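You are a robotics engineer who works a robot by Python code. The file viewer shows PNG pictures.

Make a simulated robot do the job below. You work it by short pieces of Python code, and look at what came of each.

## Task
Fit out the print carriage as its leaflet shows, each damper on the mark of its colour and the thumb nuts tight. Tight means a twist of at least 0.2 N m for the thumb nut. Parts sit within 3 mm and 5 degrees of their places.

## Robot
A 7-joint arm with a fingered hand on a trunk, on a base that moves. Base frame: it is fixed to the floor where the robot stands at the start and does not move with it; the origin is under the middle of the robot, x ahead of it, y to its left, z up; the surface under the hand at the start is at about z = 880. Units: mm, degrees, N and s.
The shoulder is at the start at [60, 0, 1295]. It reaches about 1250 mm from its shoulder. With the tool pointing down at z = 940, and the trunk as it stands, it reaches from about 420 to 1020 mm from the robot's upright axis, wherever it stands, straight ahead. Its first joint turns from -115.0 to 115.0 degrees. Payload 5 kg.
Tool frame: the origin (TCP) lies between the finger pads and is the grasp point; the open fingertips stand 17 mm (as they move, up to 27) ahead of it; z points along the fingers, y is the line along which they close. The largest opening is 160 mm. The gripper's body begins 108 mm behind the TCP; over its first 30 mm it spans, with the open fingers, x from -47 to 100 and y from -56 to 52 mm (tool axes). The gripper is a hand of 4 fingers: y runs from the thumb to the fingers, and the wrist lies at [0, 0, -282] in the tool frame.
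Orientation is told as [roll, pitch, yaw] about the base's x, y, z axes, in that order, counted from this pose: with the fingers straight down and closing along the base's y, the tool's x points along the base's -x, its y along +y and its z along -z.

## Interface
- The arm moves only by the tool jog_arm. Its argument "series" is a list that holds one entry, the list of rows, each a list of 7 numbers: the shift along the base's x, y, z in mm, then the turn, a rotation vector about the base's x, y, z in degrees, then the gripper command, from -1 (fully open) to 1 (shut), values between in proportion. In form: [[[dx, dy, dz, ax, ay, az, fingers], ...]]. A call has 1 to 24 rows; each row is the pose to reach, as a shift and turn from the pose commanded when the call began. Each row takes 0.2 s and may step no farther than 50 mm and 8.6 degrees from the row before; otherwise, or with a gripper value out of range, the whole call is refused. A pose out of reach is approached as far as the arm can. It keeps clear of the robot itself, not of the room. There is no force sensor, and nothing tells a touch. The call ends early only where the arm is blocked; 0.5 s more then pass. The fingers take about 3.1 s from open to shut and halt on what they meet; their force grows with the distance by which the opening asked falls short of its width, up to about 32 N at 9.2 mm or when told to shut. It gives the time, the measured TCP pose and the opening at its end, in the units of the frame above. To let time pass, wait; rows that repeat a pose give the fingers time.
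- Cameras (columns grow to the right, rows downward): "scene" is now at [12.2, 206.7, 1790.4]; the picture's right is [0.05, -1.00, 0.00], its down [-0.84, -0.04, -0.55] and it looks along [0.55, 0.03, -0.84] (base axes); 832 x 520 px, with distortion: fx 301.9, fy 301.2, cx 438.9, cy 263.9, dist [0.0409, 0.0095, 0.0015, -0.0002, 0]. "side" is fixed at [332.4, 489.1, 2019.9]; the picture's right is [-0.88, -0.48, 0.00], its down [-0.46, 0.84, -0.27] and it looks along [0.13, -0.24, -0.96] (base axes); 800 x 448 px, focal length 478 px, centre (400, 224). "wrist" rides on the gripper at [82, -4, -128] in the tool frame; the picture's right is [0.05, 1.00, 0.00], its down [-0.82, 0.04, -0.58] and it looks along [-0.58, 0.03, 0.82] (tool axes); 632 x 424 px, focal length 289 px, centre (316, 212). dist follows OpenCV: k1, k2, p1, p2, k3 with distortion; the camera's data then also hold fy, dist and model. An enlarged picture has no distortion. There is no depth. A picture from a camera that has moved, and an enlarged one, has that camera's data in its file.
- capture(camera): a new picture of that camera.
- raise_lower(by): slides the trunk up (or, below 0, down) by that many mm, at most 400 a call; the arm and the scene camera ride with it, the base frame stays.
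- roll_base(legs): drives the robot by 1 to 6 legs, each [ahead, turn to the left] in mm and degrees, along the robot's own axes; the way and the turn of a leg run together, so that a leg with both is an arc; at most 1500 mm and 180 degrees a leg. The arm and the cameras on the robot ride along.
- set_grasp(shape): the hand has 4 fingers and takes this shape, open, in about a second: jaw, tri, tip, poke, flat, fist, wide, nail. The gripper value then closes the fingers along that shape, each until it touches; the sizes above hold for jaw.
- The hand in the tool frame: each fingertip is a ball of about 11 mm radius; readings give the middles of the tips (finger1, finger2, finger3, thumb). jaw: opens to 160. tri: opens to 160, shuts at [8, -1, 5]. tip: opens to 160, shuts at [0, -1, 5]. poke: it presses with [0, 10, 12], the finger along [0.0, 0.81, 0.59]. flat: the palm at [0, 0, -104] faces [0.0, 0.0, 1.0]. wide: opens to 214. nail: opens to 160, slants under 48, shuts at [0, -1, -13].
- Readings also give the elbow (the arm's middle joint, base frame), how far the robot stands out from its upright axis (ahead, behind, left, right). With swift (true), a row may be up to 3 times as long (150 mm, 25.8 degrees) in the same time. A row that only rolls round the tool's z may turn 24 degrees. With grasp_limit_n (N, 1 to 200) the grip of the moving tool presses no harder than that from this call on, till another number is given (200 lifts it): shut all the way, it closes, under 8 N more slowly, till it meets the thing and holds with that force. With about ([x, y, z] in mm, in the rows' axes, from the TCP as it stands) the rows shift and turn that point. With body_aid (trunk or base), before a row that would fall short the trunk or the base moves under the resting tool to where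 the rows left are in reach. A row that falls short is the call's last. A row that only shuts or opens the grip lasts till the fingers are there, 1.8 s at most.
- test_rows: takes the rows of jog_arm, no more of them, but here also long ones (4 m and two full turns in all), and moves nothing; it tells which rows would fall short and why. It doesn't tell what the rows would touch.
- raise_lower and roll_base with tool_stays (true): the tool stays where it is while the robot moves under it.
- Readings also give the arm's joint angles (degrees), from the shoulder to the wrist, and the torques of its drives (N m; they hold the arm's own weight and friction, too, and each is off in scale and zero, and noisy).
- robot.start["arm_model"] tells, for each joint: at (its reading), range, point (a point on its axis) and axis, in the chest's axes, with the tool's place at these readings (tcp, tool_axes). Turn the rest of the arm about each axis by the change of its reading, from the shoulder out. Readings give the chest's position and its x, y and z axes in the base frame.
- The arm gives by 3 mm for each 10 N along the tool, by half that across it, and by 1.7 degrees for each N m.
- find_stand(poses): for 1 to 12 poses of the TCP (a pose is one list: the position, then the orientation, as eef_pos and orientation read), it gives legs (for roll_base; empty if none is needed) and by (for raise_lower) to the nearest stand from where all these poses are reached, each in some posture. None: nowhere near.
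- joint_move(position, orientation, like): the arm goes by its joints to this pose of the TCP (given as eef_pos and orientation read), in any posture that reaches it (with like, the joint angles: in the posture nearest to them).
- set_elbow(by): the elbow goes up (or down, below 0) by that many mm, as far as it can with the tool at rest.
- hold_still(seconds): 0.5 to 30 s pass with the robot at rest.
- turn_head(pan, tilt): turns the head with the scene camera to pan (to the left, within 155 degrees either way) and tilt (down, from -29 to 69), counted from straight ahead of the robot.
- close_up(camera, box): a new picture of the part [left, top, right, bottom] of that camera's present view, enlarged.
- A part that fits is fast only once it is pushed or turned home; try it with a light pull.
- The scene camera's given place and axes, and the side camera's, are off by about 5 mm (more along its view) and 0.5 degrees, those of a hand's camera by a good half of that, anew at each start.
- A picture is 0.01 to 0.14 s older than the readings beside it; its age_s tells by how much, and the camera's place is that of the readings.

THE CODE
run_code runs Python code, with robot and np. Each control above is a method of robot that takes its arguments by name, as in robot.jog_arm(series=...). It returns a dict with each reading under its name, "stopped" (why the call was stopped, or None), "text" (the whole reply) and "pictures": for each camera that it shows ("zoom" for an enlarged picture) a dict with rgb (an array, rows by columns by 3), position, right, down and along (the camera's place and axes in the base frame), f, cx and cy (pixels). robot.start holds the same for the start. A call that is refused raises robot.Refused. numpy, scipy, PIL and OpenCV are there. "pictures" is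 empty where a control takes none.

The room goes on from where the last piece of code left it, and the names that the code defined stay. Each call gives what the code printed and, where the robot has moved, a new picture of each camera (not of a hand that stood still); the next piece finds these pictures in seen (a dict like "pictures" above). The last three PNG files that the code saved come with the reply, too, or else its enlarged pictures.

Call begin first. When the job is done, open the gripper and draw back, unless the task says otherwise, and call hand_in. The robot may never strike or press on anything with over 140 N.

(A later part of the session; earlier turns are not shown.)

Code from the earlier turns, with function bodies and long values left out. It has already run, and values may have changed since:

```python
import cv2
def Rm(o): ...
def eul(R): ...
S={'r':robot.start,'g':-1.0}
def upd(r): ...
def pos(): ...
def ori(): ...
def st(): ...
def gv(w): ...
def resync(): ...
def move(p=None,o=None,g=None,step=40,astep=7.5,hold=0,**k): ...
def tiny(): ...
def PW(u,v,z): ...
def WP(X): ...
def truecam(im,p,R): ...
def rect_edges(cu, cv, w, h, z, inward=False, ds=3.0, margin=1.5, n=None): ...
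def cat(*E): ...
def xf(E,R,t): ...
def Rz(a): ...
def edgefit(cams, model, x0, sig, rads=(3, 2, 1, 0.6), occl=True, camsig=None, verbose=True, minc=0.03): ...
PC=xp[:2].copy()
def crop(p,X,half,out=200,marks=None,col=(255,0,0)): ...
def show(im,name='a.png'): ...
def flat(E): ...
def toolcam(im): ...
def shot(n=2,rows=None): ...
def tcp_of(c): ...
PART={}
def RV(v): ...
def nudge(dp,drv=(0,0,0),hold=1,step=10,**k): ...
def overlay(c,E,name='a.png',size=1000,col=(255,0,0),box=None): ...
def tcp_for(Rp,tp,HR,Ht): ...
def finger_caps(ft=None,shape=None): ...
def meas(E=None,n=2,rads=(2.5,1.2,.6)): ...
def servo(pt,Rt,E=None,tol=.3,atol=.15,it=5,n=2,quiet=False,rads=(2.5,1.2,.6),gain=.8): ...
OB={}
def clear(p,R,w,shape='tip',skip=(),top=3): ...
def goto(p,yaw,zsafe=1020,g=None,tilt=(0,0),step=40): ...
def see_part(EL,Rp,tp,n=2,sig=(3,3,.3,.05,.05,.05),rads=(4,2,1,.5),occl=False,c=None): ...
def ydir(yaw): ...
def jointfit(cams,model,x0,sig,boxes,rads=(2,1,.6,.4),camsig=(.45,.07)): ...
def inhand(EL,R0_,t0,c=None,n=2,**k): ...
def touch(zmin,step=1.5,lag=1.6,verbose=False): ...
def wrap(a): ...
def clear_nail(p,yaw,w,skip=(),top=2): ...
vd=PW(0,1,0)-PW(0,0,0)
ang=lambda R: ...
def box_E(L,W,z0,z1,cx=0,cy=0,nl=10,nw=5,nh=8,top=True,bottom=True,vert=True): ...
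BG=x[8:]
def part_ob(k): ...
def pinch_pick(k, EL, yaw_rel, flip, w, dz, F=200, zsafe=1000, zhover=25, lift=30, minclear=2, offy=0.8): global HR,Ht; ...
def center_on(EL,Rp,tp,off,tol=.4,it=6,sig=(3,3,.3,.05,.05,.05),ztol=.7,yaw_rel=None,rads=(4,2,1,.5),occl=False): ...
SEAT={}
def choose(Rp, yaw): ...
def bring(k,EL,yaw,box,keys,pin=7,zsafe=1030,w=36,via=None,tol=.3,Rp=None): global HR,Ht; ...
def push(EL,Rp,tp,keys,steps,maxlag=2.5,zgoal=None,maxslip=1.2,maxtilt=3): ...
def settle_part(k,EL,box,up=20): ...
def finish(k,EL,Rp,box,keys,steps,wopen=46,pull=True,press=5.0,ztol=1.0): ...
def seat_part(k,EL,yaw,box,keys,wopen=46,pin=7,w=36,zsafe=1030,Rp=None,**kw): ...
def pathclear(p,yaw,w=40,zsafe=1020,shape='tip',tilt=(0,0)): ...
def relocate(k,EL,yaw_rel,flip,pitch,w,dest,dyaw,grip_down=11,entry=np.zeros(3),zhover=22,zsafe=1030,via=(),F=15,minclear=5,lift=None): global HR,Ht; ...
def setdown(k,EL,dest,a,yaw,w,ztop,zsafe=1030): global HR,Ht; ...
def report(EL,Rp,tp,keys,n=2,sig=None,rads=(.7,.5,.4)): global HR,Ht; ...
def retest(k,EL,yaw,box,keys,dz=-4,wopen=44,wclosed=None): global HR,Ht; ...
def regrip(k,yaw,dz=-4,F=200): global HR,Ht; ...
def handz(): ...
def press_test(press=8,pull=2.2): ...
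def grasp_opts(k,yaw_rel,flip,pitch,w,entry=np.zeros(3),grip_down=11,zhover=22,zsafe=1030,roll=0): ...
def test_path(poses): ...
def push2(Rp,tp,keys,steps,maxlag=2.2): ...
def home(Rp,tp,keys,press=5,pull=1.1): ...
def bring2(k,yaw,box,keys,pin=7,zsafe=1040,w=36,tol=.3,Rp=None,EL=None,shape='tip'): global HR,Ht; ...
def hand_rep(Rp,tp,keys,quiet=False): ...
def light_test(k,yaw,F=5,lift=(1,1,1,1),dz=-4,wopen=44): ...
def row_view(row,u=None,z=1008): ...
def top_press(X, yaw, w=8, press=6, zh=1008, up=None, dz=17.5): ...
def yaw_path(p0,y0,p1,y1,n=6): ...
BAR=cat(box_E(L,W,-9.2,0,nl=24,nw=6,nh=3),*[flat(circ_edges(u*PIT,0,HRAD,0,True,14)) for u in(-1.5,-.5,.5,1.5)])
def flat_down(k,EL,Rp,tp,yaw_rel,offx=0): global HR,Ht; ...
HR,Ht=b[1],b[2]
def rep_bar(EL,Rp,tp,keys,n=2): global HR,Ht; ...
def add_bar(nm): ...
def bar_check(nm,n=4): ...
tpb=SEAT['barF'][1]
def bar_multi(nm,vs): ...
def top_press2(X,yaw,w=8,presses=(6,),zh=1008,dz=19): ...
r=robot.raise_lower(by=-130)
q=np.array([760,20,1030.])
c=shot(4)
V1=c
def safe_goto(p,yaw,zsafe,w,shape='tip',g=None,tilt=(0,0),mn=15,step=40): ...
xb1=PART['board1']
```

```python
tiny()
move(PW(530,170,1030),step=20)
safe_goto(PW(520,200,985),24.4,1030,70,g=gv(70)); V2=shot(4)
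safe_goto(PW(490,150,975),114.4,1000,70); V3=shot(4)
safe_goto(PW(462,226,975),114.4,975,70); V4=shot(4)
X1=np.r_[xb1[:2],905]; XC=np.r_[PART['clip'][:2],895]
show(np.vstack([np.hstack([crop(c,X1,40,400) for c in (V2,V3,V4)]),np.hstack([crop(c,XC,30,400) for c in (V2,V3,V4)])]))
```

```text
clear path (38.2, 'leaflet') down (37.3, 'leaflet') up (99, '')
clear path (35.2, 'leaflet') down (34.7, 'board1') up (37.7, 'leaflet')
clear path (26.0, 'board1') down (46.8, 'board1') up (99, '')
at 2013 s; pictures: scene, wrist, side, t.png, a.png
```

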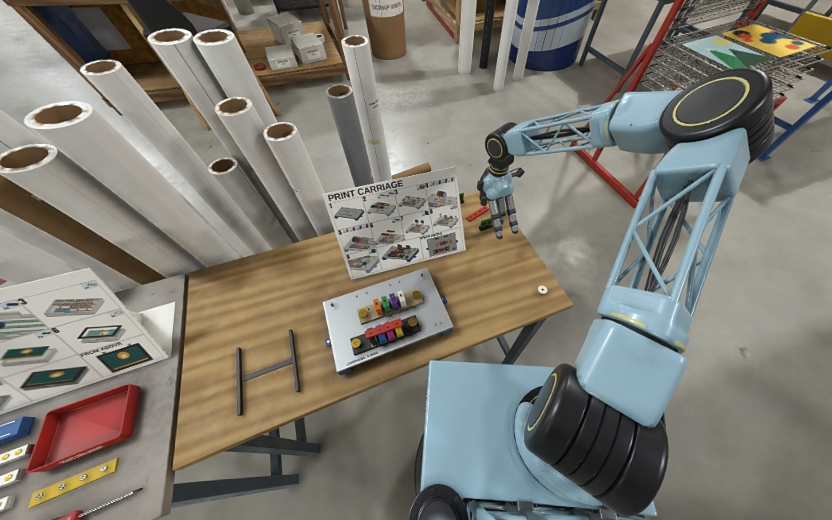

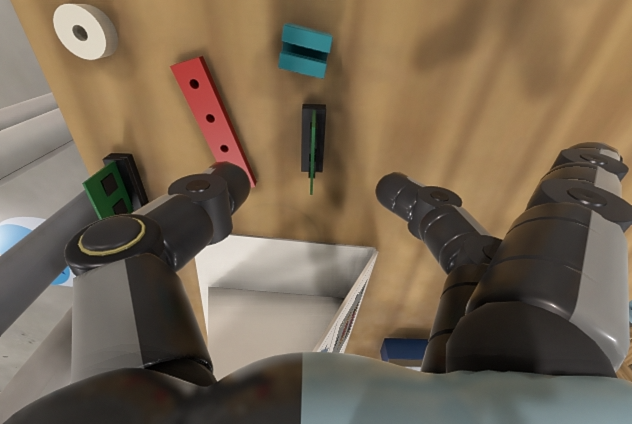

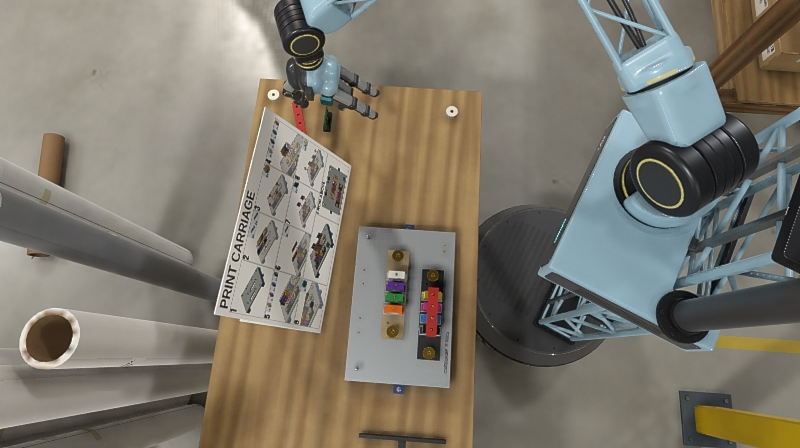

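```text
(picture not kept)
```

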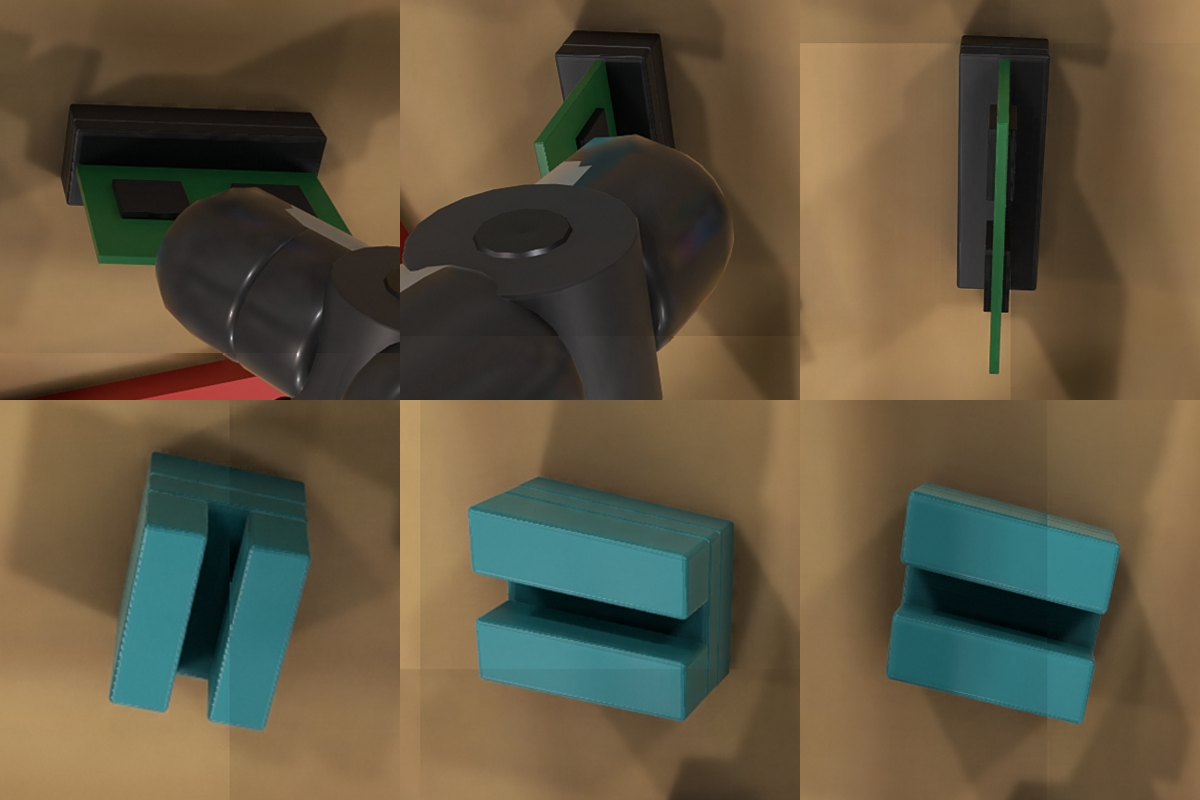

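```python
tiny()
def board_E2(g):
    L,T_,Lb,Wb,H,Hb=g
    return cat(box_E(L,T_,-(H-Hb),0,bottom=False,nw=2,nh=8,nl=12),box_E(Lb,Wb,-H,-(H-Hb),nh=4,nl=12,nw=6))
mb=lambda x,c=None: xf(board_E2(x[3:]),Rz(x[2]),np.r_[x[:2],879.9+x[7]])
x0=np.r_[xb1[:2],xb1[3],48,1.8,52,18,50,12]
def bxs(c): return []
xx,cs,dc=jointfit([V1,V2,V3,V4],mb,x0,[2,2,2,2,.4,2,2,2,2],bxs,rads=(2.5,1.5,.8,.5,.4),camsig=(.5,.07)); print(xx,dc)
E=mb(xx)
show(np.hstack([crop(c,X1,40,600,marks=E[0][((c['position']-E[0])*E[2]).sum(1)<=1e-6]) for c in (cs[1],cs[3])]))
```

```text
med [0.05, 0.06, 0.12, 0.06] inl [0.88, 0.97, 0.96, 1.0]
[779.24  63.06 115.25  49.65   1.89  51.5   17.72  49.61  12.56] [[-0.15  0.26 -0.13  0.04  0.04 -0.01]
 [ 0.04 -0.59  0.18 -0.02  0.02 -0.02]
 [ 0.09  0.27  0.09  0.02 -0.01  0.01]
 [ 0.05  0.03 -0.21 -0.01  0.06  0.01]]
at 2013 s; pictures: t.png, a.png
```

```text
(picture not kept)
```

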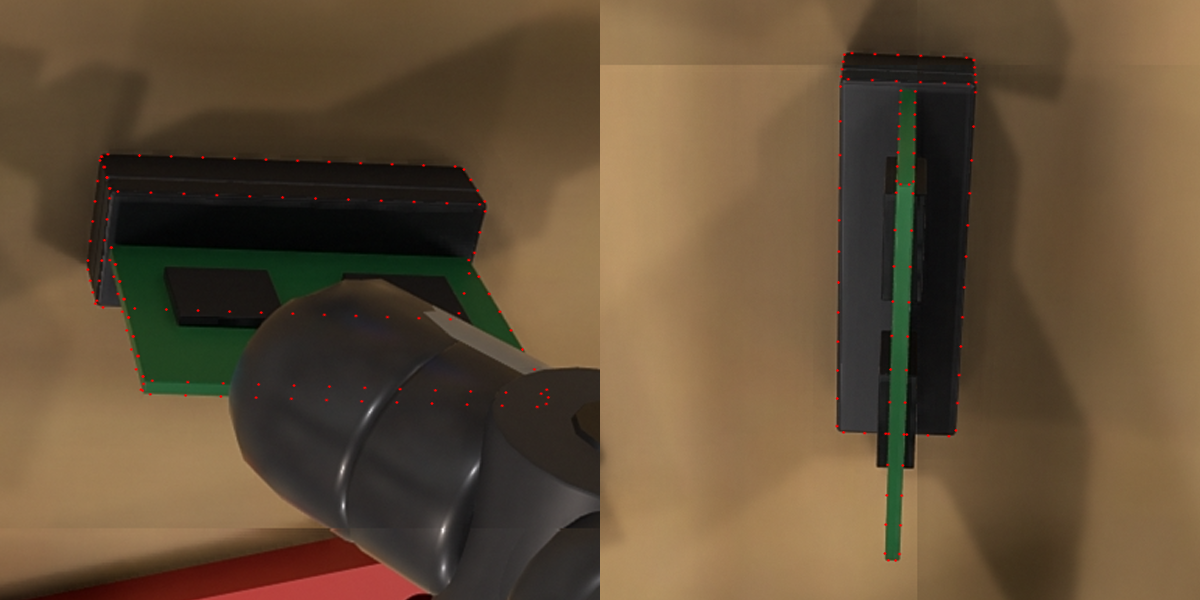

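```python
tiny()
BG2=xx[3:].copy(); BE2=board_E2(BG2); ZB=879.9+BG2[4]; PART['board1']=np.r_[xx[:2],ZB,xx[2]]; PART['board2'][2]=ZB; part_ob('board1'); part_ob('board2')
move(PW(470,170,1010),step=20)
upd(robot.set_grasp(shape='jaw')); S['g']=-1; move(g=gv(16),hold=4); print(S['r']['fingertips'],S['r']['gripper_width'])
def board_down(k,yaw_rel,flip,roll=4.5,pitch=0,w=16,zsafe=1000,down=7,entry=np.zeros(3)):
    global HR,Ht
    x=PART[k]; yaw=x[3]+yaw_rel+flip; R=Rm([roll,pitch,yaw]); tp=np.array(x[:3]); Rp=Rz(x[3]); off=np.array([0,0,-down])-R@[0,-1,5]; sg=(3,3,.3,.05,.05,4)
    print('grasp clear',clear(tp+off,R,w,'jaw',skip=[k]))
    safe_goto(tp+off+[0,0,24]+entry,yaw,zsafe,w,'jaw',g=gv(w),tilt=(roll,pitch),mn=5)
    if np.any(entry): nudge(-entry,step=12)
    p,R,Rp,tp=center_on(BE2,Rp,tp,off+[0,0,24],sig=sg,tol=.8,it=3,ztol=2,yaw_rel=yaw_rel,rads=(4,3,2,1,.5),occl=True)
    nudge([0,0,-24],step=8); tp[2]=x[2]
    p,R,Rp,tp=center_on(BE2,Rp,tp,off,sig=sg,tol=.4,it=6,ztol=1,yaw_rel=yaw_rel,rads=(1.5,1,.5),occl=True)
    HR=R.T@Rp; Ht=R.T@(tp-p); S['yaw']=yaw; print(Ht,eul(HR),S['r']['fingertips'])
board_down('board1',0,0)
im=overlay(S['cam'],S['pE'],box=(.3,.15,.7,.7),size=800)
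```

```text
[[30.3, 18.6, 6.2], [0.2, 19.3, 5.5], [-29.8, 18.8, 6.2], [0.1, -19.9, 3.8]] 17.6
grasp clear [(17.9, 'clip'), (38.7, 'bar2'), (55.1, 'leaflet')]
clear path (52.8, 'board1') down (10.7, 'board1') up (99, '')
centred 1 [-0.07  0.03 -0.47] dyaw -0.2 part [779.2   62.58 929.72] inl 0.94
centred 5 [ 0.23  0.23 -0.78] dyaw -0.2 part [779.1   63.23 929.71] inl 0.96
[-0.11 -0.82 -1.22] [4.12 0.02 0.24] [[30.3, 18.6, 6.2], [0.2, 19.3, 5.5], [-29.8, 18.8, 6.2], [0.1, -19.9, 3.8]]
at 2025 s; pictures: scene, wrist, side, t.png, a.png
```

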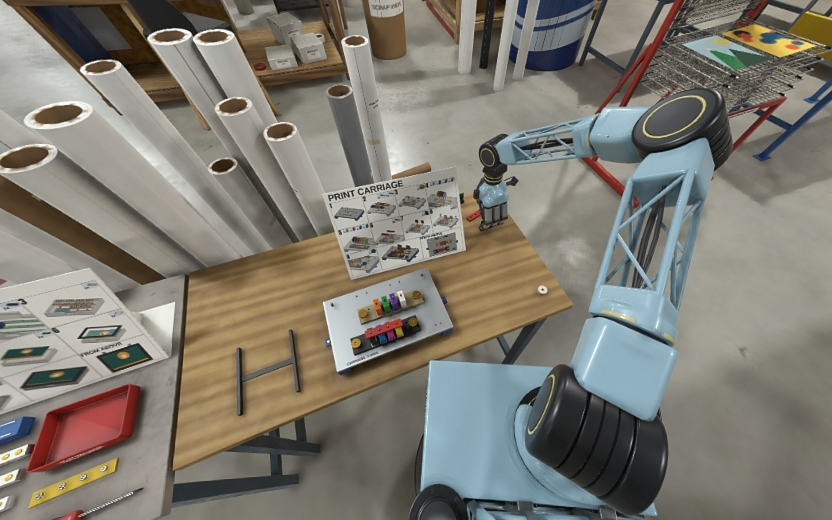

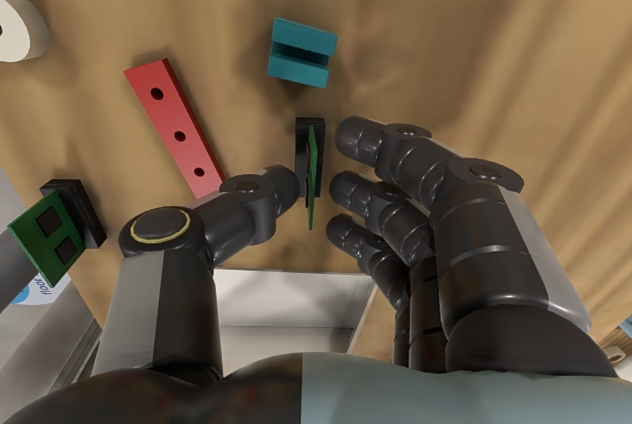

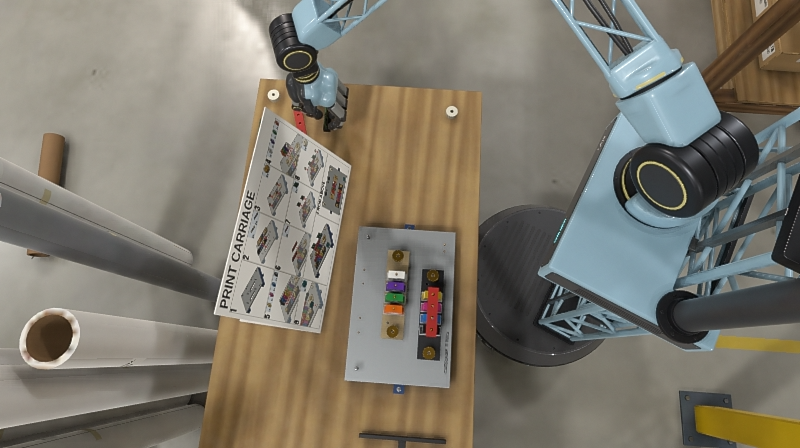

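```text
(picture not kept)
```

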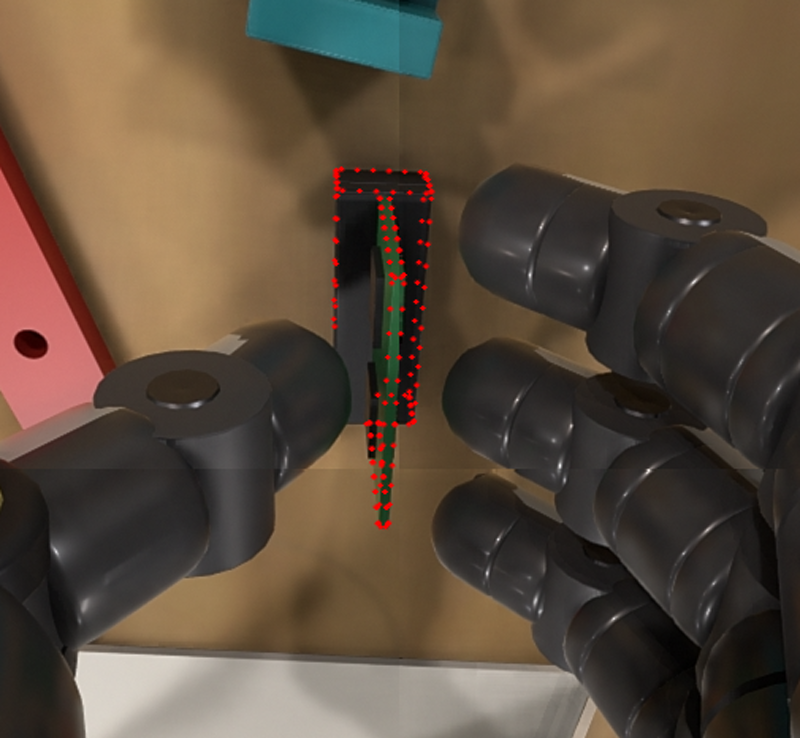

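```python
tiny()
move(g=gv(7),hold=3,grasp_limit_n=5); move(g=1,hold=8,grasp_limit_n=5); print(S['r']['gripper_width'],S['r']['fingertips'])
HR,Ht=inhand(BE2,HR,Ht,sig=(1,2,1,4,2,3),rads=(2,1,.5)); print(eul(HR))
move(g=1,hold=4,grasp_limit_n=12); upd(robot.hold_still(seconds=1)); nudge([0,0,12],step=6)
HR,Ht=inhand(BE2,HR,Ht,sig=(1,2,1,4,2,3),rads=(2,1,.5),n=3); print(eul(HR),S['r']['gripper_width'],S['r']['fingertips'])
im=overlay(S['tcam'],S['hE'],box=(.3,.15,.7,.7),size=800)
```

```text
0.1 [[30.2, 9.4, 6.4], [-0.6, 10.0, 6.1], [-30.4, 8.9, 5.7], [-0.6, -12.2, 3.2]]
in hand t [ 0.12 -0.9  -1.55] tilt [ 3.48 -0.48 -0.9 ] n 63 inl 0.78
[ 3.48 -0.46 -0.91]
in hand t [-0.65 -0.72 -2.03] tilt [ 3.51  0.56 -0.59] n 45 inl 0.80
[ 3.5   0.57 -0.58] 0.1 [[30.1, 7.8, 6.3], [-0.6, 10.0, 6.1], [-29.8, 8.5, 5.8], [0.2, -11.0, 4.1]]
at 2032 s; pictures: scene, wrist, side, t.png, a.png
```

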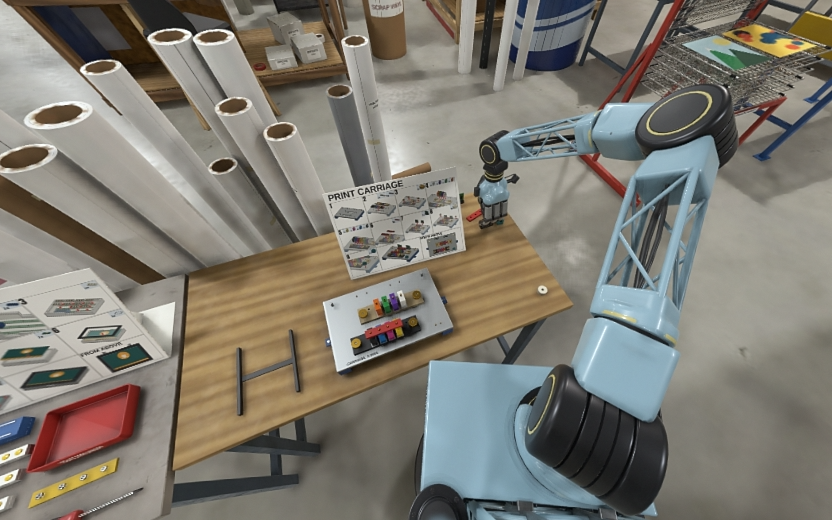

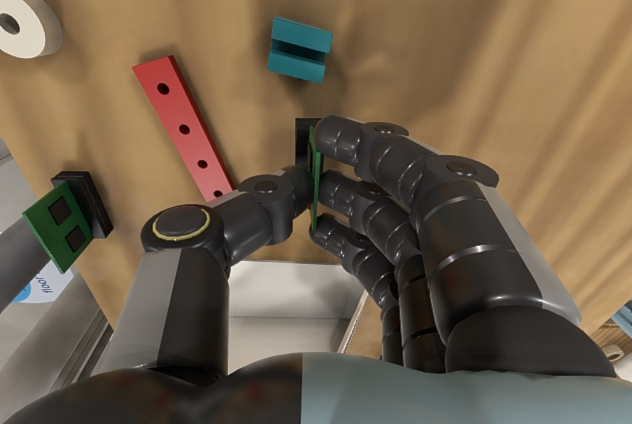

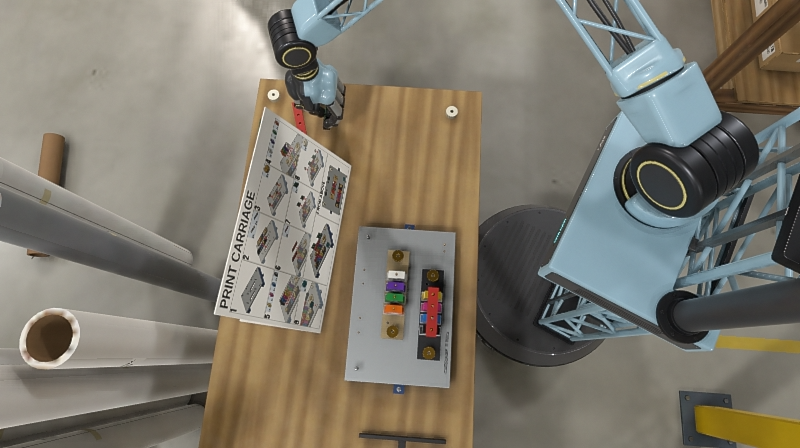

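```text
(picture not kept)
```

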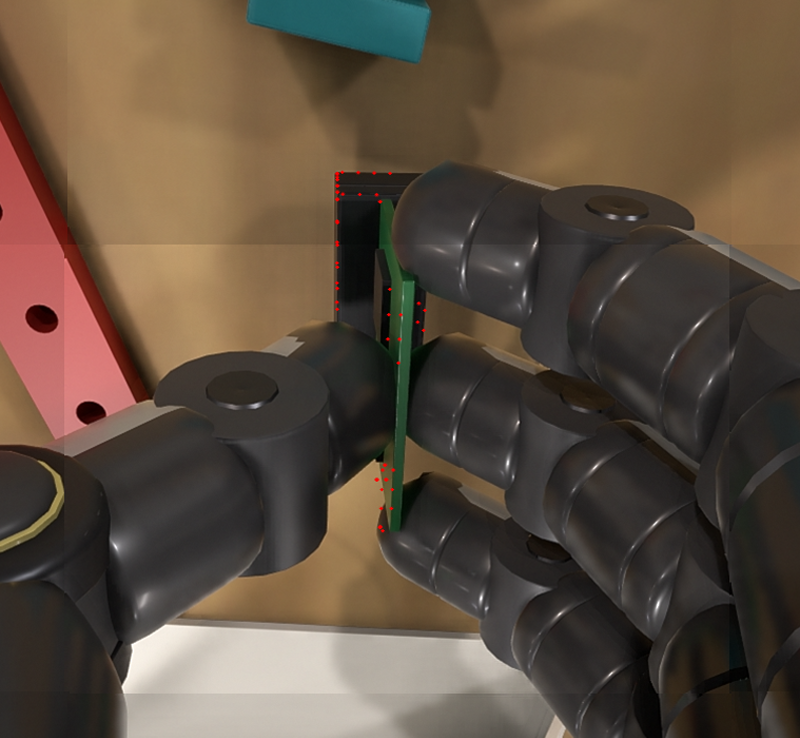

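```python
tiny()
def tool_mask2(EL,R,t,tcam,marg=.8):
    P=EL[0]@R.T+t; o=tcam['position']; d=P-o; L=np.linalg.norm(d,axis=1); d/=L[:,None]; C=finger_caps().copy(); C[-18:,3]-=1.5
    tt=(C[:,:3]-o)@d.T; d2=np.maximum(((C[:,:3]-o)**2).sum(1)[:,None]-tt**2,0); r2=(C[:,3:]+marg)**2
    hit=(d2<r2)&(tt-np.sqrt(np.maximum(r2-d2,0))<L[None]-1.5); ok=~hit.any(0)
    # the card hides what lies behind it
    return tuple(a[ok] for a in EL)
def inhand_b(EL,R0_,t0,c=None,n=3,sig=(1,2,1,4,2,3),rads=(2,1.2,.7,.4),verbose=True):
    c=shot(n) if c is None else c; tcam=toolcam(c); E=tool_mask2(EL,R0_,t0,tcam)
    m=lambda x: xf(E,RV(x[3:])@R0_,t0+x[:3])
    x,inf=edgefit([tcam],m,np.zeros(6),sig,rads=rads,verbose=False); R,t=RV(x[3:])@R0_,t0+x[:3]
    if verbose: print('in hand',t,'eul',eul(R),'n',inf['n'],'inl %.2f'%inf['inl'])
    S['tcam']=tcam; S['hE']=m(x); S['hinf']=inf; return R,t
c=shot(4); res=[]
for dy,dr in ((0,0),(1.4,1.7),(1.4,-1.7),(.7,1)):
    R2,t2=inhand_b(BE2,RV(np.array([dr,0,0.]))@HR,Ht+[0,dy,0],c=c); res.append((S['hinf']['inl']*S['hinf']['n'],R2,t2,S['hE']))
b=max(res,key=lambda a:a[0]); HR,Ht=b[1:3]
im=overlay(S['tcam'],b[3],box=(.4,.25,.6,.6),size=700)
```

```text
in hand [-0.72 -0.68 -2.13] eul [ 3.54  0.71 -0.44] n 55 inl 0.96
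in hand [-0.09  1.12 -2.63] eul [ 6.34  0.14 -0.44] n 67 inl 1.00
in hand [-0.05  1.12 -2.66] eul [ 6.34  0.11 -0.44] n 63 inl 1.00
in hand [-0.08  1.12 -2.63] eul [ 6.34  0.14 -0.44] n 67 inl 1.00
at 2032 s; pictures: t.png, a.png
```

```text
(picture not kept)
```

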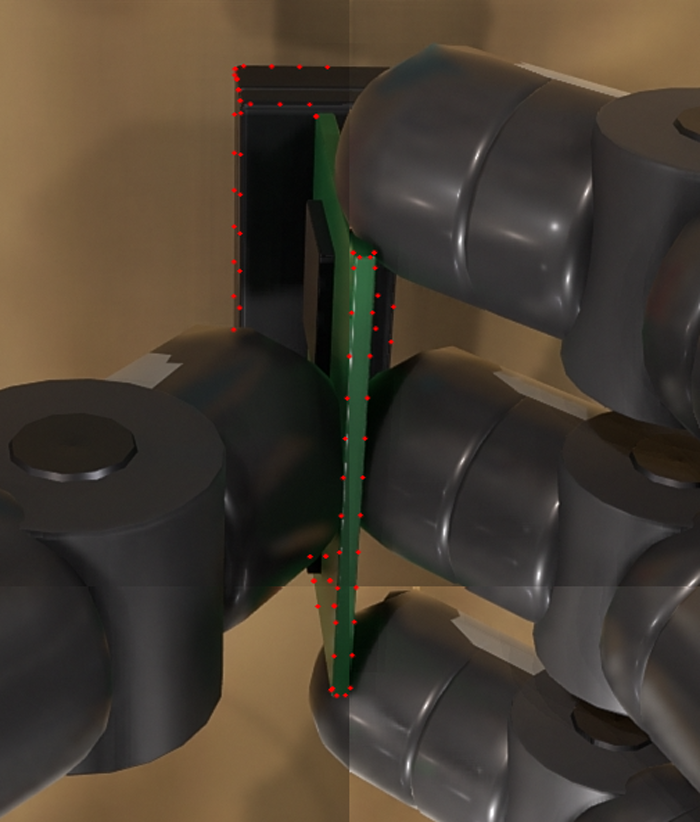

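```python
tiny()
del OB['board1']
def setdown_b(k,EL,dest,a,yaw,w,ztop,zsafe,shape,ih):
    global HR,Ht
    pt,Rt=tcp_for(Rz(a),np.r_[dest,ztop+10],HR,Ht); e=eul(Rt); e[2]=yaw+wrap(e[2]-yaw)
    print('dest',clear(pt-[0,0,10],Rt,w,shape))
    safe_goto(pt,e[2],zsafe,w,shape,tilt=e[:2],mn=10,step=25); HR,Ht=ih(EL,HR,Ht)
    pt,Rt=tcp_for(Rz(a),np.r_[dest,ztop+3],HR,Ht); move(pt,Rt,step=5,hold=1)
    c=robot.capture(camera='wrist')['pictures']['wrist']; p,_=tcp_of(truecam(c,pos(),Rm(ori()))); l0=p[2]-S['cp'][2]
    p=touch(pt[2]-7,step=1,lag=l0+1.4); print('down by',pt[2]-p[2],'lag',p[2]-S['cp'][2],l0)
    move(g=gv(w),hold=3); nudge([0,0,26],step=8)
    p,R,Rp,tp=see_part(EL,Rz(a),np.r_[dest,ztop],sig=(3,3,.3,.05,.05,4),rads=(3,2,1,.5),occl=True); PART[k]=np.r_[tp[:2],ztop,ang(Rp)]; part_ob(k); print(k,PART[k],'inl',S['pinf']['inl'])
setdown_b('board1',BE2,PW(310,40,0)[:2],114.4,114.4,16,ZB,1000,'jaw',inhand_b)
im=overlay(S['cam'],S['pE'],box=(.35,.1,.65,.6),size=600)
```

```text
dest [(70.9, 'leaflet'), (81.3, 'foot'), (93.9, 'plate')]
clear path (41.8, 'leaflet') down (76.1, 'leaflet') up (40.9, 'clip')
in hand [-0.05  1.08 -2.79] eul [ 6.67  0.67 -0.54] n 65 inl 0.97
down by 2.4881628740830593 lag 0.5118371259169407 -1.1746205970330266
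board1 [547.09 120.53 929.51 113.83] inl 0.8482142857142857
at 2042 s; pictures: scene, wrist, side, t.png, a.png
```

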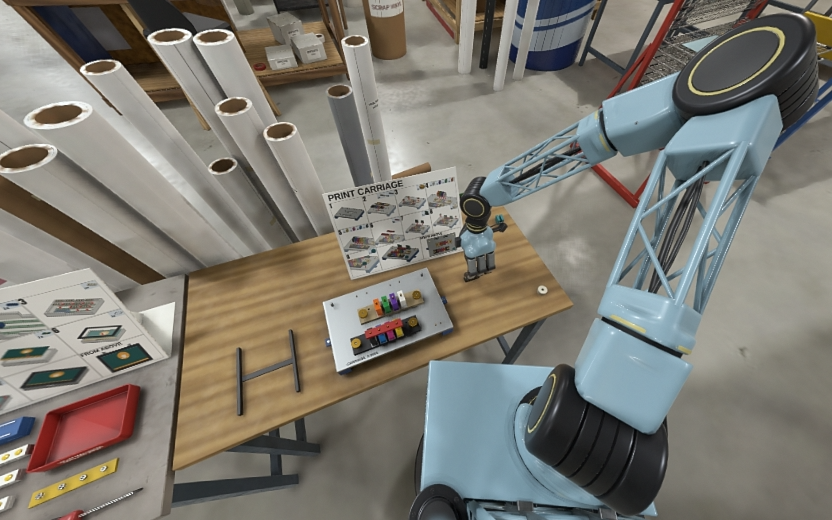

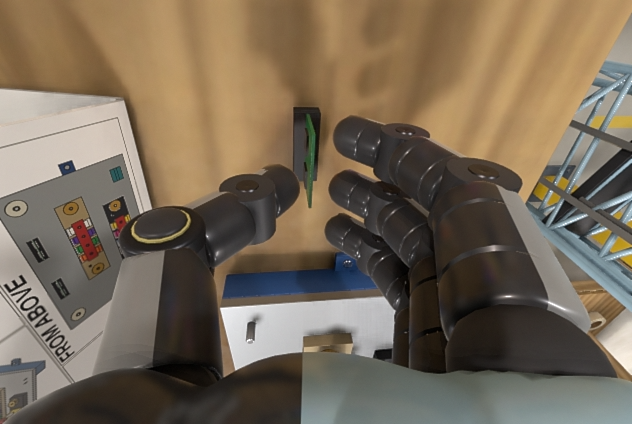

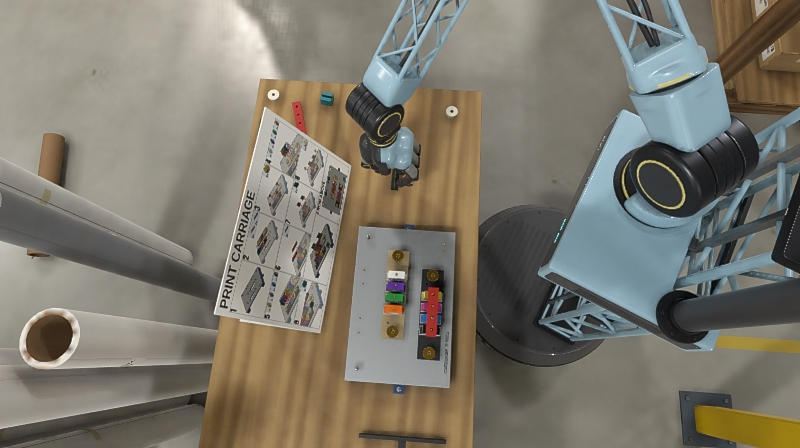

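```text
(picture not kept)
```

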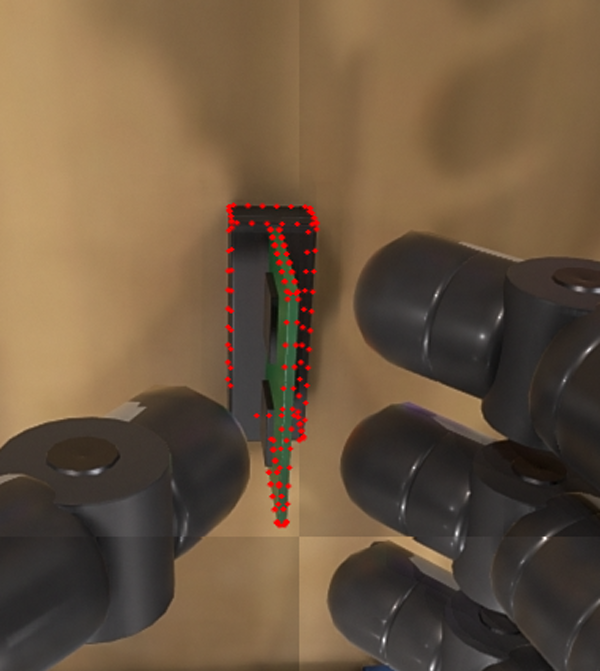

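```python
tiny()
def clip_E(g):
    L,W,H,Sw=g; w=(W-Sw)/2; cy=(W+Sw)/4
    return cat(flat(rect_edges(0,cy,L,w,0,n=(10,3))),flat(rect_edges(0,-cy,L,w,0,n=(10,3))),box_E(L,W,-H,0,top=False,nl=8,nw=7,nh=7))
xc=PART['clip']; mc=lambda x,c=None: xf(clip_E(x[3:]),Rz(x[2]),np.r_[x[:2],879.9+x[5]])
print(rect_edges(0,0,2,2,0,n=(1,1)))
xx,inf=edgefit([V2,V3,V4],mc,np.r_[xc[:2],xc[3],30,24,25.5,7],[2,2,2,1,1,1,1.5],rads=(2,1.2,.7,.4),camsig=(.5,.07)); 
CG=xx[3:]; CE2=clip_E(CG); PART['clip']=np.r_[xx[:2],879.9+xx[5],xx[2]]; part_ob('clip'); E=mc(xx)
show(np.hstack([crop(c,XC,30,400,marks=E[0][((c['position']-E[0])*E[2]).sum(1)<=1e-6]) for c in inf['cams']]))
```

```text
(array([[ 1. ,  0.5,  0. ],
       [-1. ,  0.5,  0. ],
       [ 0.5,  1. ,  0. ],
       [ 0.5, -1. ,  0. ]]), array([[0., 1., 0.],
       [0., 1., 0.],
       [1., 0., 0.],
       [1., 0., 0.]]), array([[ 1.,  0.,  0.],
       [-1.,  0.,  0.],
       [ 0.,  1.,  0.],
       [ 0., -1.,  0.]]))
fit [812.39   9.52  15.16  29.35  23.64  25.97   6.18] n 264 med 0.07 inl 0.95
at 2042 s; pictures: t.png, a.png
```

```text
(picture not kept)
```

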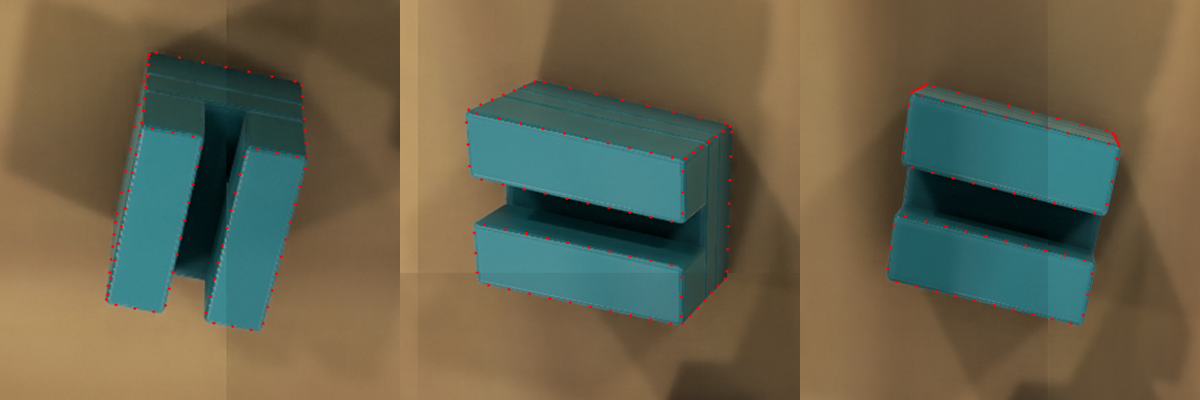

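```python
tiny()
def gen_down(k,EL,yaw_rel,flip,shape,w,down,roll=0,pitch=0,zsafe=1000,zh=24,entry=np.zeros(3),yc=-.6,mn=5):
    global HR,Ht
    x=PART[k]; yaw=x[3]+yaw_rel+flip; R=Rm([roll,pitch,yaw]); tp=np.array(x[:3]); Rp=Rz(x[3]); off=np.array([0,0,-down])-R@[0,yc,5]; sg=(3,3,.3,.05,.05,4)
    print('yaw %.1f'%yaw,'grasp clear',clear(tp+off,R,w,shape,skip=[k])); assert clear(tp+off,R,w,shape,skip=[k])[0][0]>2
    safe_goto(tp+off+[0,0,zh]+entry,yaw,zsafe,w,shape,g=gv(w),tilt=(roll,pitch),mn=mn)
    if np.any(entry): nudge(-entry,step=12)
    p,R,Rp,tp=center_on(EL,Rp,tp,off+[0,0,zh],sig=sg,tol=.8,it=3,ztol=2,yaw_rel=yaw_rel,rads=(4,3,2,1,.5),occl=True)
    nudge([0,0,-zh],step=8); tp[2]=x[2]
    p,R,Rp,tp=center_on(EL,Rp,tp,off,sig=sg,tol=.45,it=6,ztol=1,yaw_rel=yaw_rel,rads=(1.5,1,.5),occl=True)
    HR=R.T@Rp; Ht=R.T@(tp-p); S['yaw']=yaw; print(Ht,eul(HR))
move(np.r_[S['cp'][:2],1000],[0,0,114.4],step=20); move(PW(480,110,1000),[0,0,70],g=gv(38))
gen_down('clip',CE2,0,0,'jaw',38,10,zsafe=1000)
move(g=1,hold=8,grasp_limit_n=6); move(g=1,hold=3,grasp_limit_n=12); print(S['r']['gripper_width'],S['r']['fingertips'])
nudge([0,0,15],step=6); HR,Ht=inhand_b(CE2,HR,Ht,sig=(1,2,1,3,3,3)); print(S['r']['gripper_width'],S['r']['fingertips'])
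im=overlay(S['tcam'],S['hE'],box=(.35,.2,.65,.65),size=700)
```

```text
yaw 15.2 grasp clear [(19.0, 'bar2'), (85.7, 'roller1'), (101.4, 'leaflet')]
clear path (77.0, 'clip') down (10.6, 'clip') up (99, '')
centred 1 [-0.48  0.27  0.78] dyaw 0.1 part [812.62   9.38 905.65] inl 0.86
centred 0 [ 0.35 -0.21  0.71] dyaw 0.2 part [812.51   9.38 905.85] inl 0.88
[-0.29 -0.91 -5.71] [-0.11 -0.01 -0.18]
10.7 [[30.4, 5.5, 5.5], [-0.1, 21.2, 7.1], [-30.4, -0.1, 4.6], [0.8, -20.2, 3.5]]
in hand [-0.36 -0.1  -6.11] eul [-0.73 -1.52 -0.87] n 22 inl 0.86
10.8 [[30.2, 4.2, 3.8], [-0.1, 21.2, 7.1], [-29.6, 0.6, 3.1], [0.8, -20.2, 3.5]]
at 2054 s; pictures: scene, wrist, side, t.png, a.png
```

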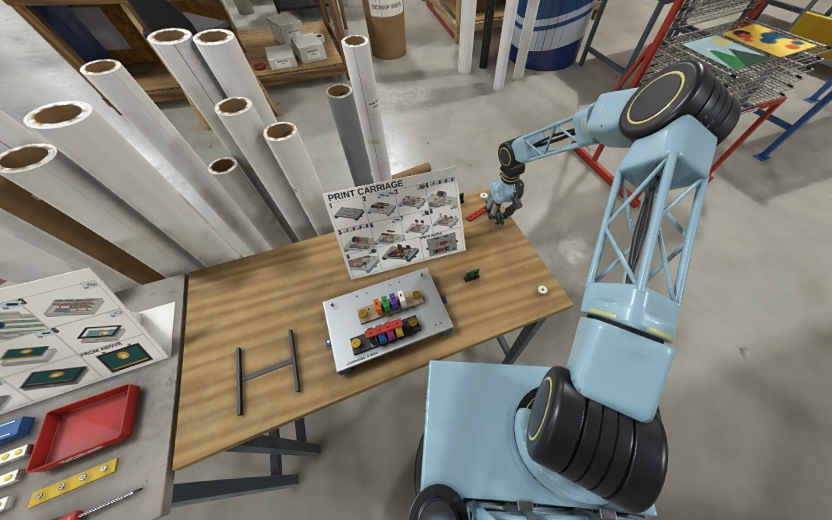

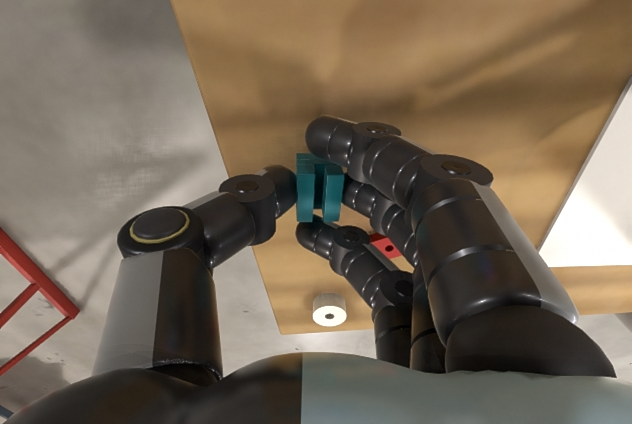

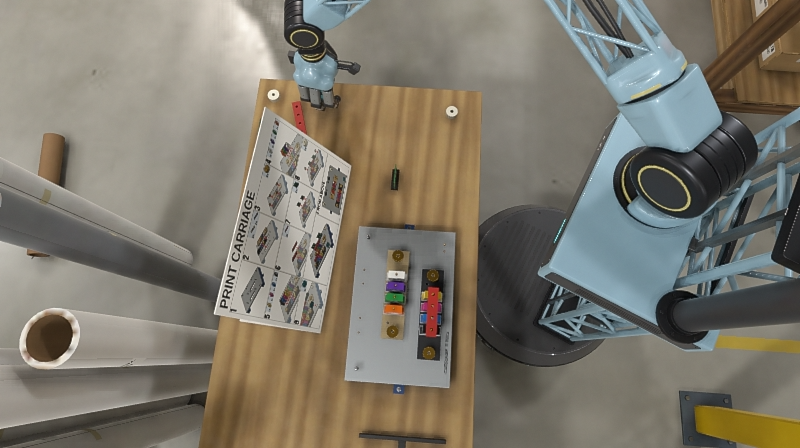

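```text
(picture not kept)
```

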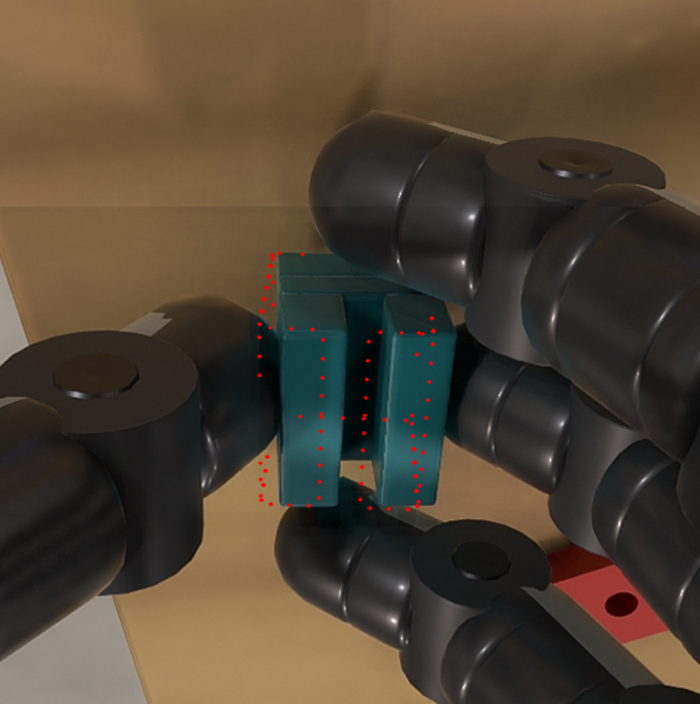

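```python
tiny()
def inhand_m(EL,R0_,t0,c=None,n=3,starts=((0,0),(1.4,0),(-1.4,0),(2.6,3),(1.4,3),(1.4,-2)),sig=(1,2,1,4,2,3)):
    c=shot(n) if c is None else c; res=[]
    for dy,dr in starts:
        R2,t2=inhand_b(EL,RV(np.array([dr,0,0.]))@R0_,t0+[0,dy,0],c=c,sig=sig,verbose=False); res.append((S['hinf']['inl']*S['hinf']['n'],R2,t2,S['hE'],S['hinf']))
    b=max(res,key=lambda a:a[0]); S['hE']=b[3]; S['hinf']=b[4]; print('in hand',b[2],'eul',eul(b[1]),'n',b[4]['n'],'inl %.2f'%b[4]['inl']); return b[1],b[2]
HR,Ht=inhand_m(CE2,HR,Ht); im=overlay(S['tcam'],S['hE'],box=(.35,.2,.65,.65),size=600)
del OB['clip']
setdown_b('clip',CE2,PW(440,75,0)[:2],114.4,114.4,38,PART['clip'][2],975,'jaw',inhand_b)
```

```text
in hand [-0.21  2.96 -6.22] eul [ 4.54 -0.56 -0.13] n 79 inl 0.99
dest [(63.4, 'board1'), (88.7, 'leaflet'), (94.3, 'foot')]
clear path (73.5, 'bar2') down (64.4, 'board1') up (36.1, 'bar2')
in hand [-0.18  1.97 -6.31] eul [ 2.79 -0.42 -0.07] n 62 inl 0.95
down by 2.539270336649679 lag 0.46072966335032106 -1.1711917190434633
clip [631.91  15.58 905.87 114.52] inl 0.9315068493150684
at 2065 s; pictures: scene, wrist, side, t.png, a.png
```

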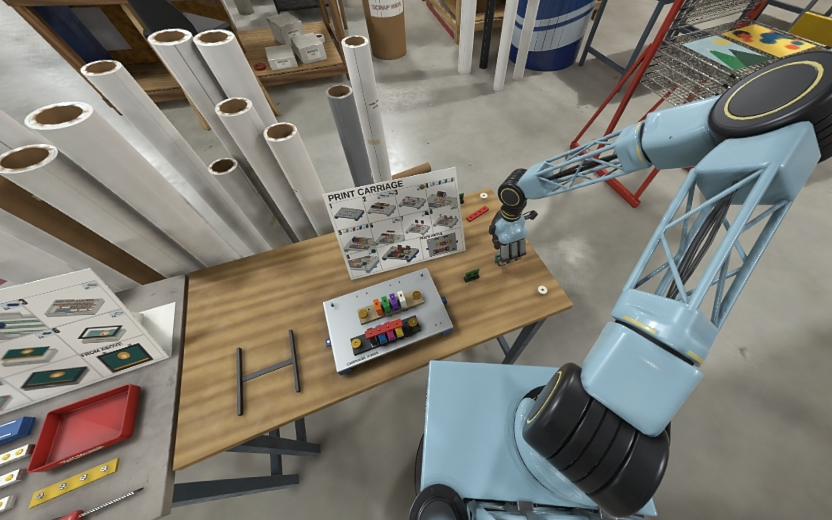

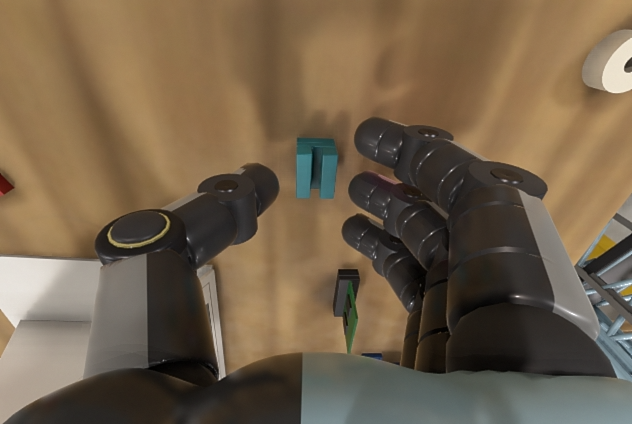

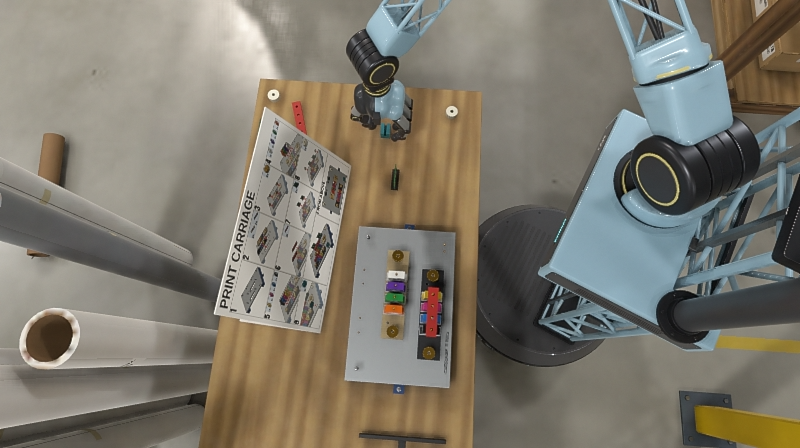

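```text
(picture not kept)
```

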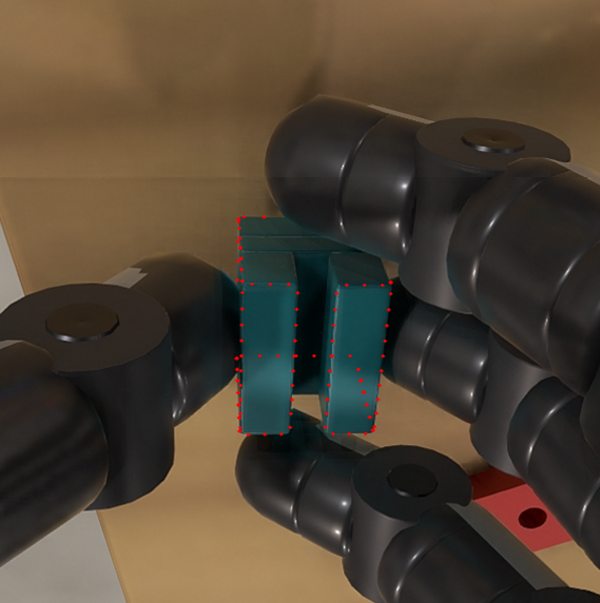

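```python
tiny()
move(np.r_[S['cp'][:2],1000],[0,0,114.4],step=20)
upd(robot.set_grasp(shape='nail')); S['g']=-1; move(g=gv(36),hold=4)
x=PART['bar2']; PART['bar2'][2]=889.2
print(clear(np.r_[x[:2],879],x[3],36,'nail',skip=['bar2']), clear_nail(np.r_[x[:2],890],x[3],22,['bar2']))
safe_goto(np.r_[x[:2],915],x[3],985,36,'nail',mn=10)
p,R,Rp,tp=see_part(BAR,Rz(x[3]),np.array(x[:3]),sig=(3,3,.3,.05,.05,3),rads=(4,2,1,.5),occl=True,n=3); print(tp,ang(Rp),S['pinf']['inl'])
flat_down('bar2',BAR,Rp,tp,0)
im=overlay(S['cam'],S['pE'],box=(.3,0,.7,.7),size=600)
```

```text
[(1.7, 'board2'), (54.2, 'roller1'), (58.3, 'leaflet')] [(10.6, 'board2'), (55.7, 'roller1')]
clear path (44.6, 'leaflet') down (18.7, 'board2') up (99, '')
!! t: 2075.4
eef_pos: [847.3, 89.2, 983.3]
orientation: [-0.5, 0.2, 130.8]
gripper_width: 36.4
shape: nail
fingertips: [[30.2, 121.3, -12.1], [0.2, 27.9, -12.0], [-29.9, 124.0, -14.1], [-0.5, -30.9, -14.2]]
joint angles: [31.9, 94.6, 92.3, 80.4, -95.1, 91.1, -172.5]
joint torques: [-3.36, -42.56, 24.53, 4.63, 0.4, 0.13, -0.2]
elbow: [505.5, -226.6, 1256.5]
out of reach, approached as far as the arm can: row 1 (row 1: joint 7 at its end (1 is at the shoulder); short by 23.0 mm and 1.0 degrees)
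joints allow a turn about the tool's z of: [340.0, 0.0]
trunk travel left (down, up): [-650.0, 340.0]
robot x, y, heading: [-1.4, -2.8, -0.2]
stands out: [926.0, 310.0, 350.0, 350.0]
chest position: [-0.3, -1.2, 1296.3]
chest axes: [[1.0, 0.0, -0.0002], [0.0, 1.0, 0.0], [0.0002, 0.0, 1.0]]
head pan, tilt: [2.7, 56.7]
Traceback (most recent call last):
  File "code151", line 7, in safe_goto
    goto(p,yaw,zsafe=zsafe,g=g,tilt=tilt,step=step)
    ~~~~^^^^^^^^^^^^^^^^^^^^^^^^^^^^^^^^^^^^^^^^^^^
  File "code39", line 6, in goto
    move(p,step=25,hold=1)
    ~~~~^^^^^^^^^^^^^^^^^^
  File "code8", line 35, in move
    return run(path,**k)
  File "code8", line 18, in run
    print('!!',r['text']); resync(); raise RuntimeError('move stopped')
                                     ^^^^^^^^^^^^^^^^^^^^^^^^^^^^^^^^^^
RuntimeError: move stopped
at 2075 s; pictures: scene, wrist, side, t.png
```

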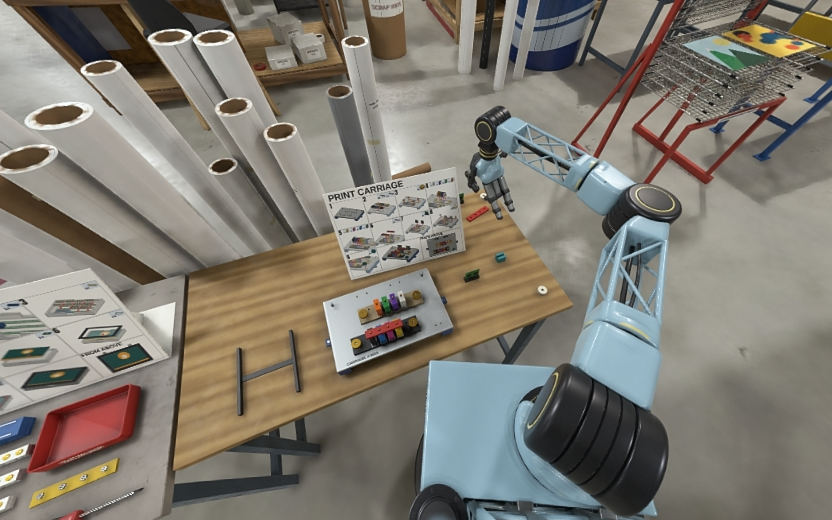

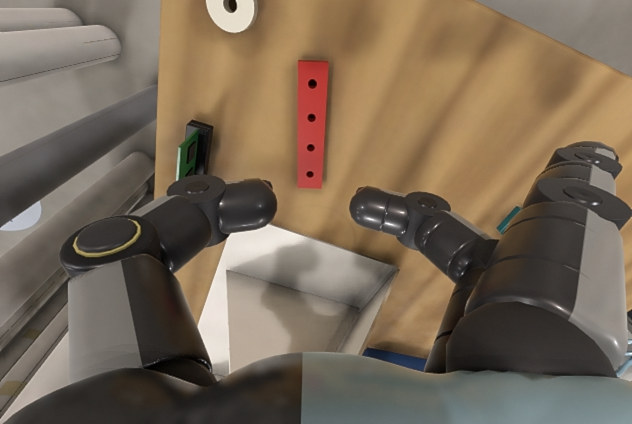

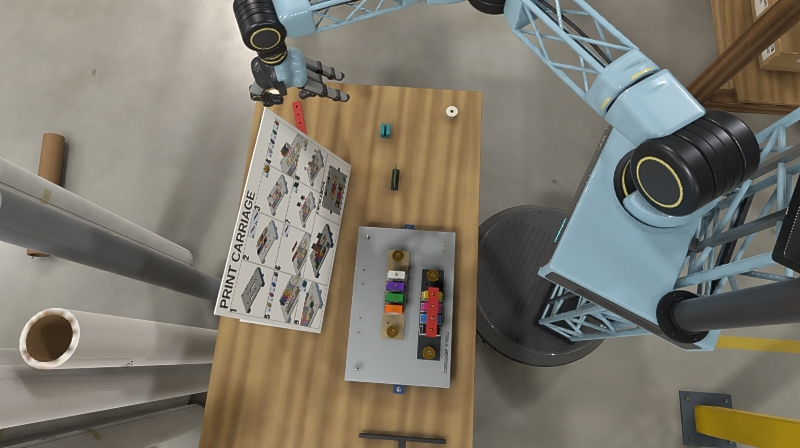

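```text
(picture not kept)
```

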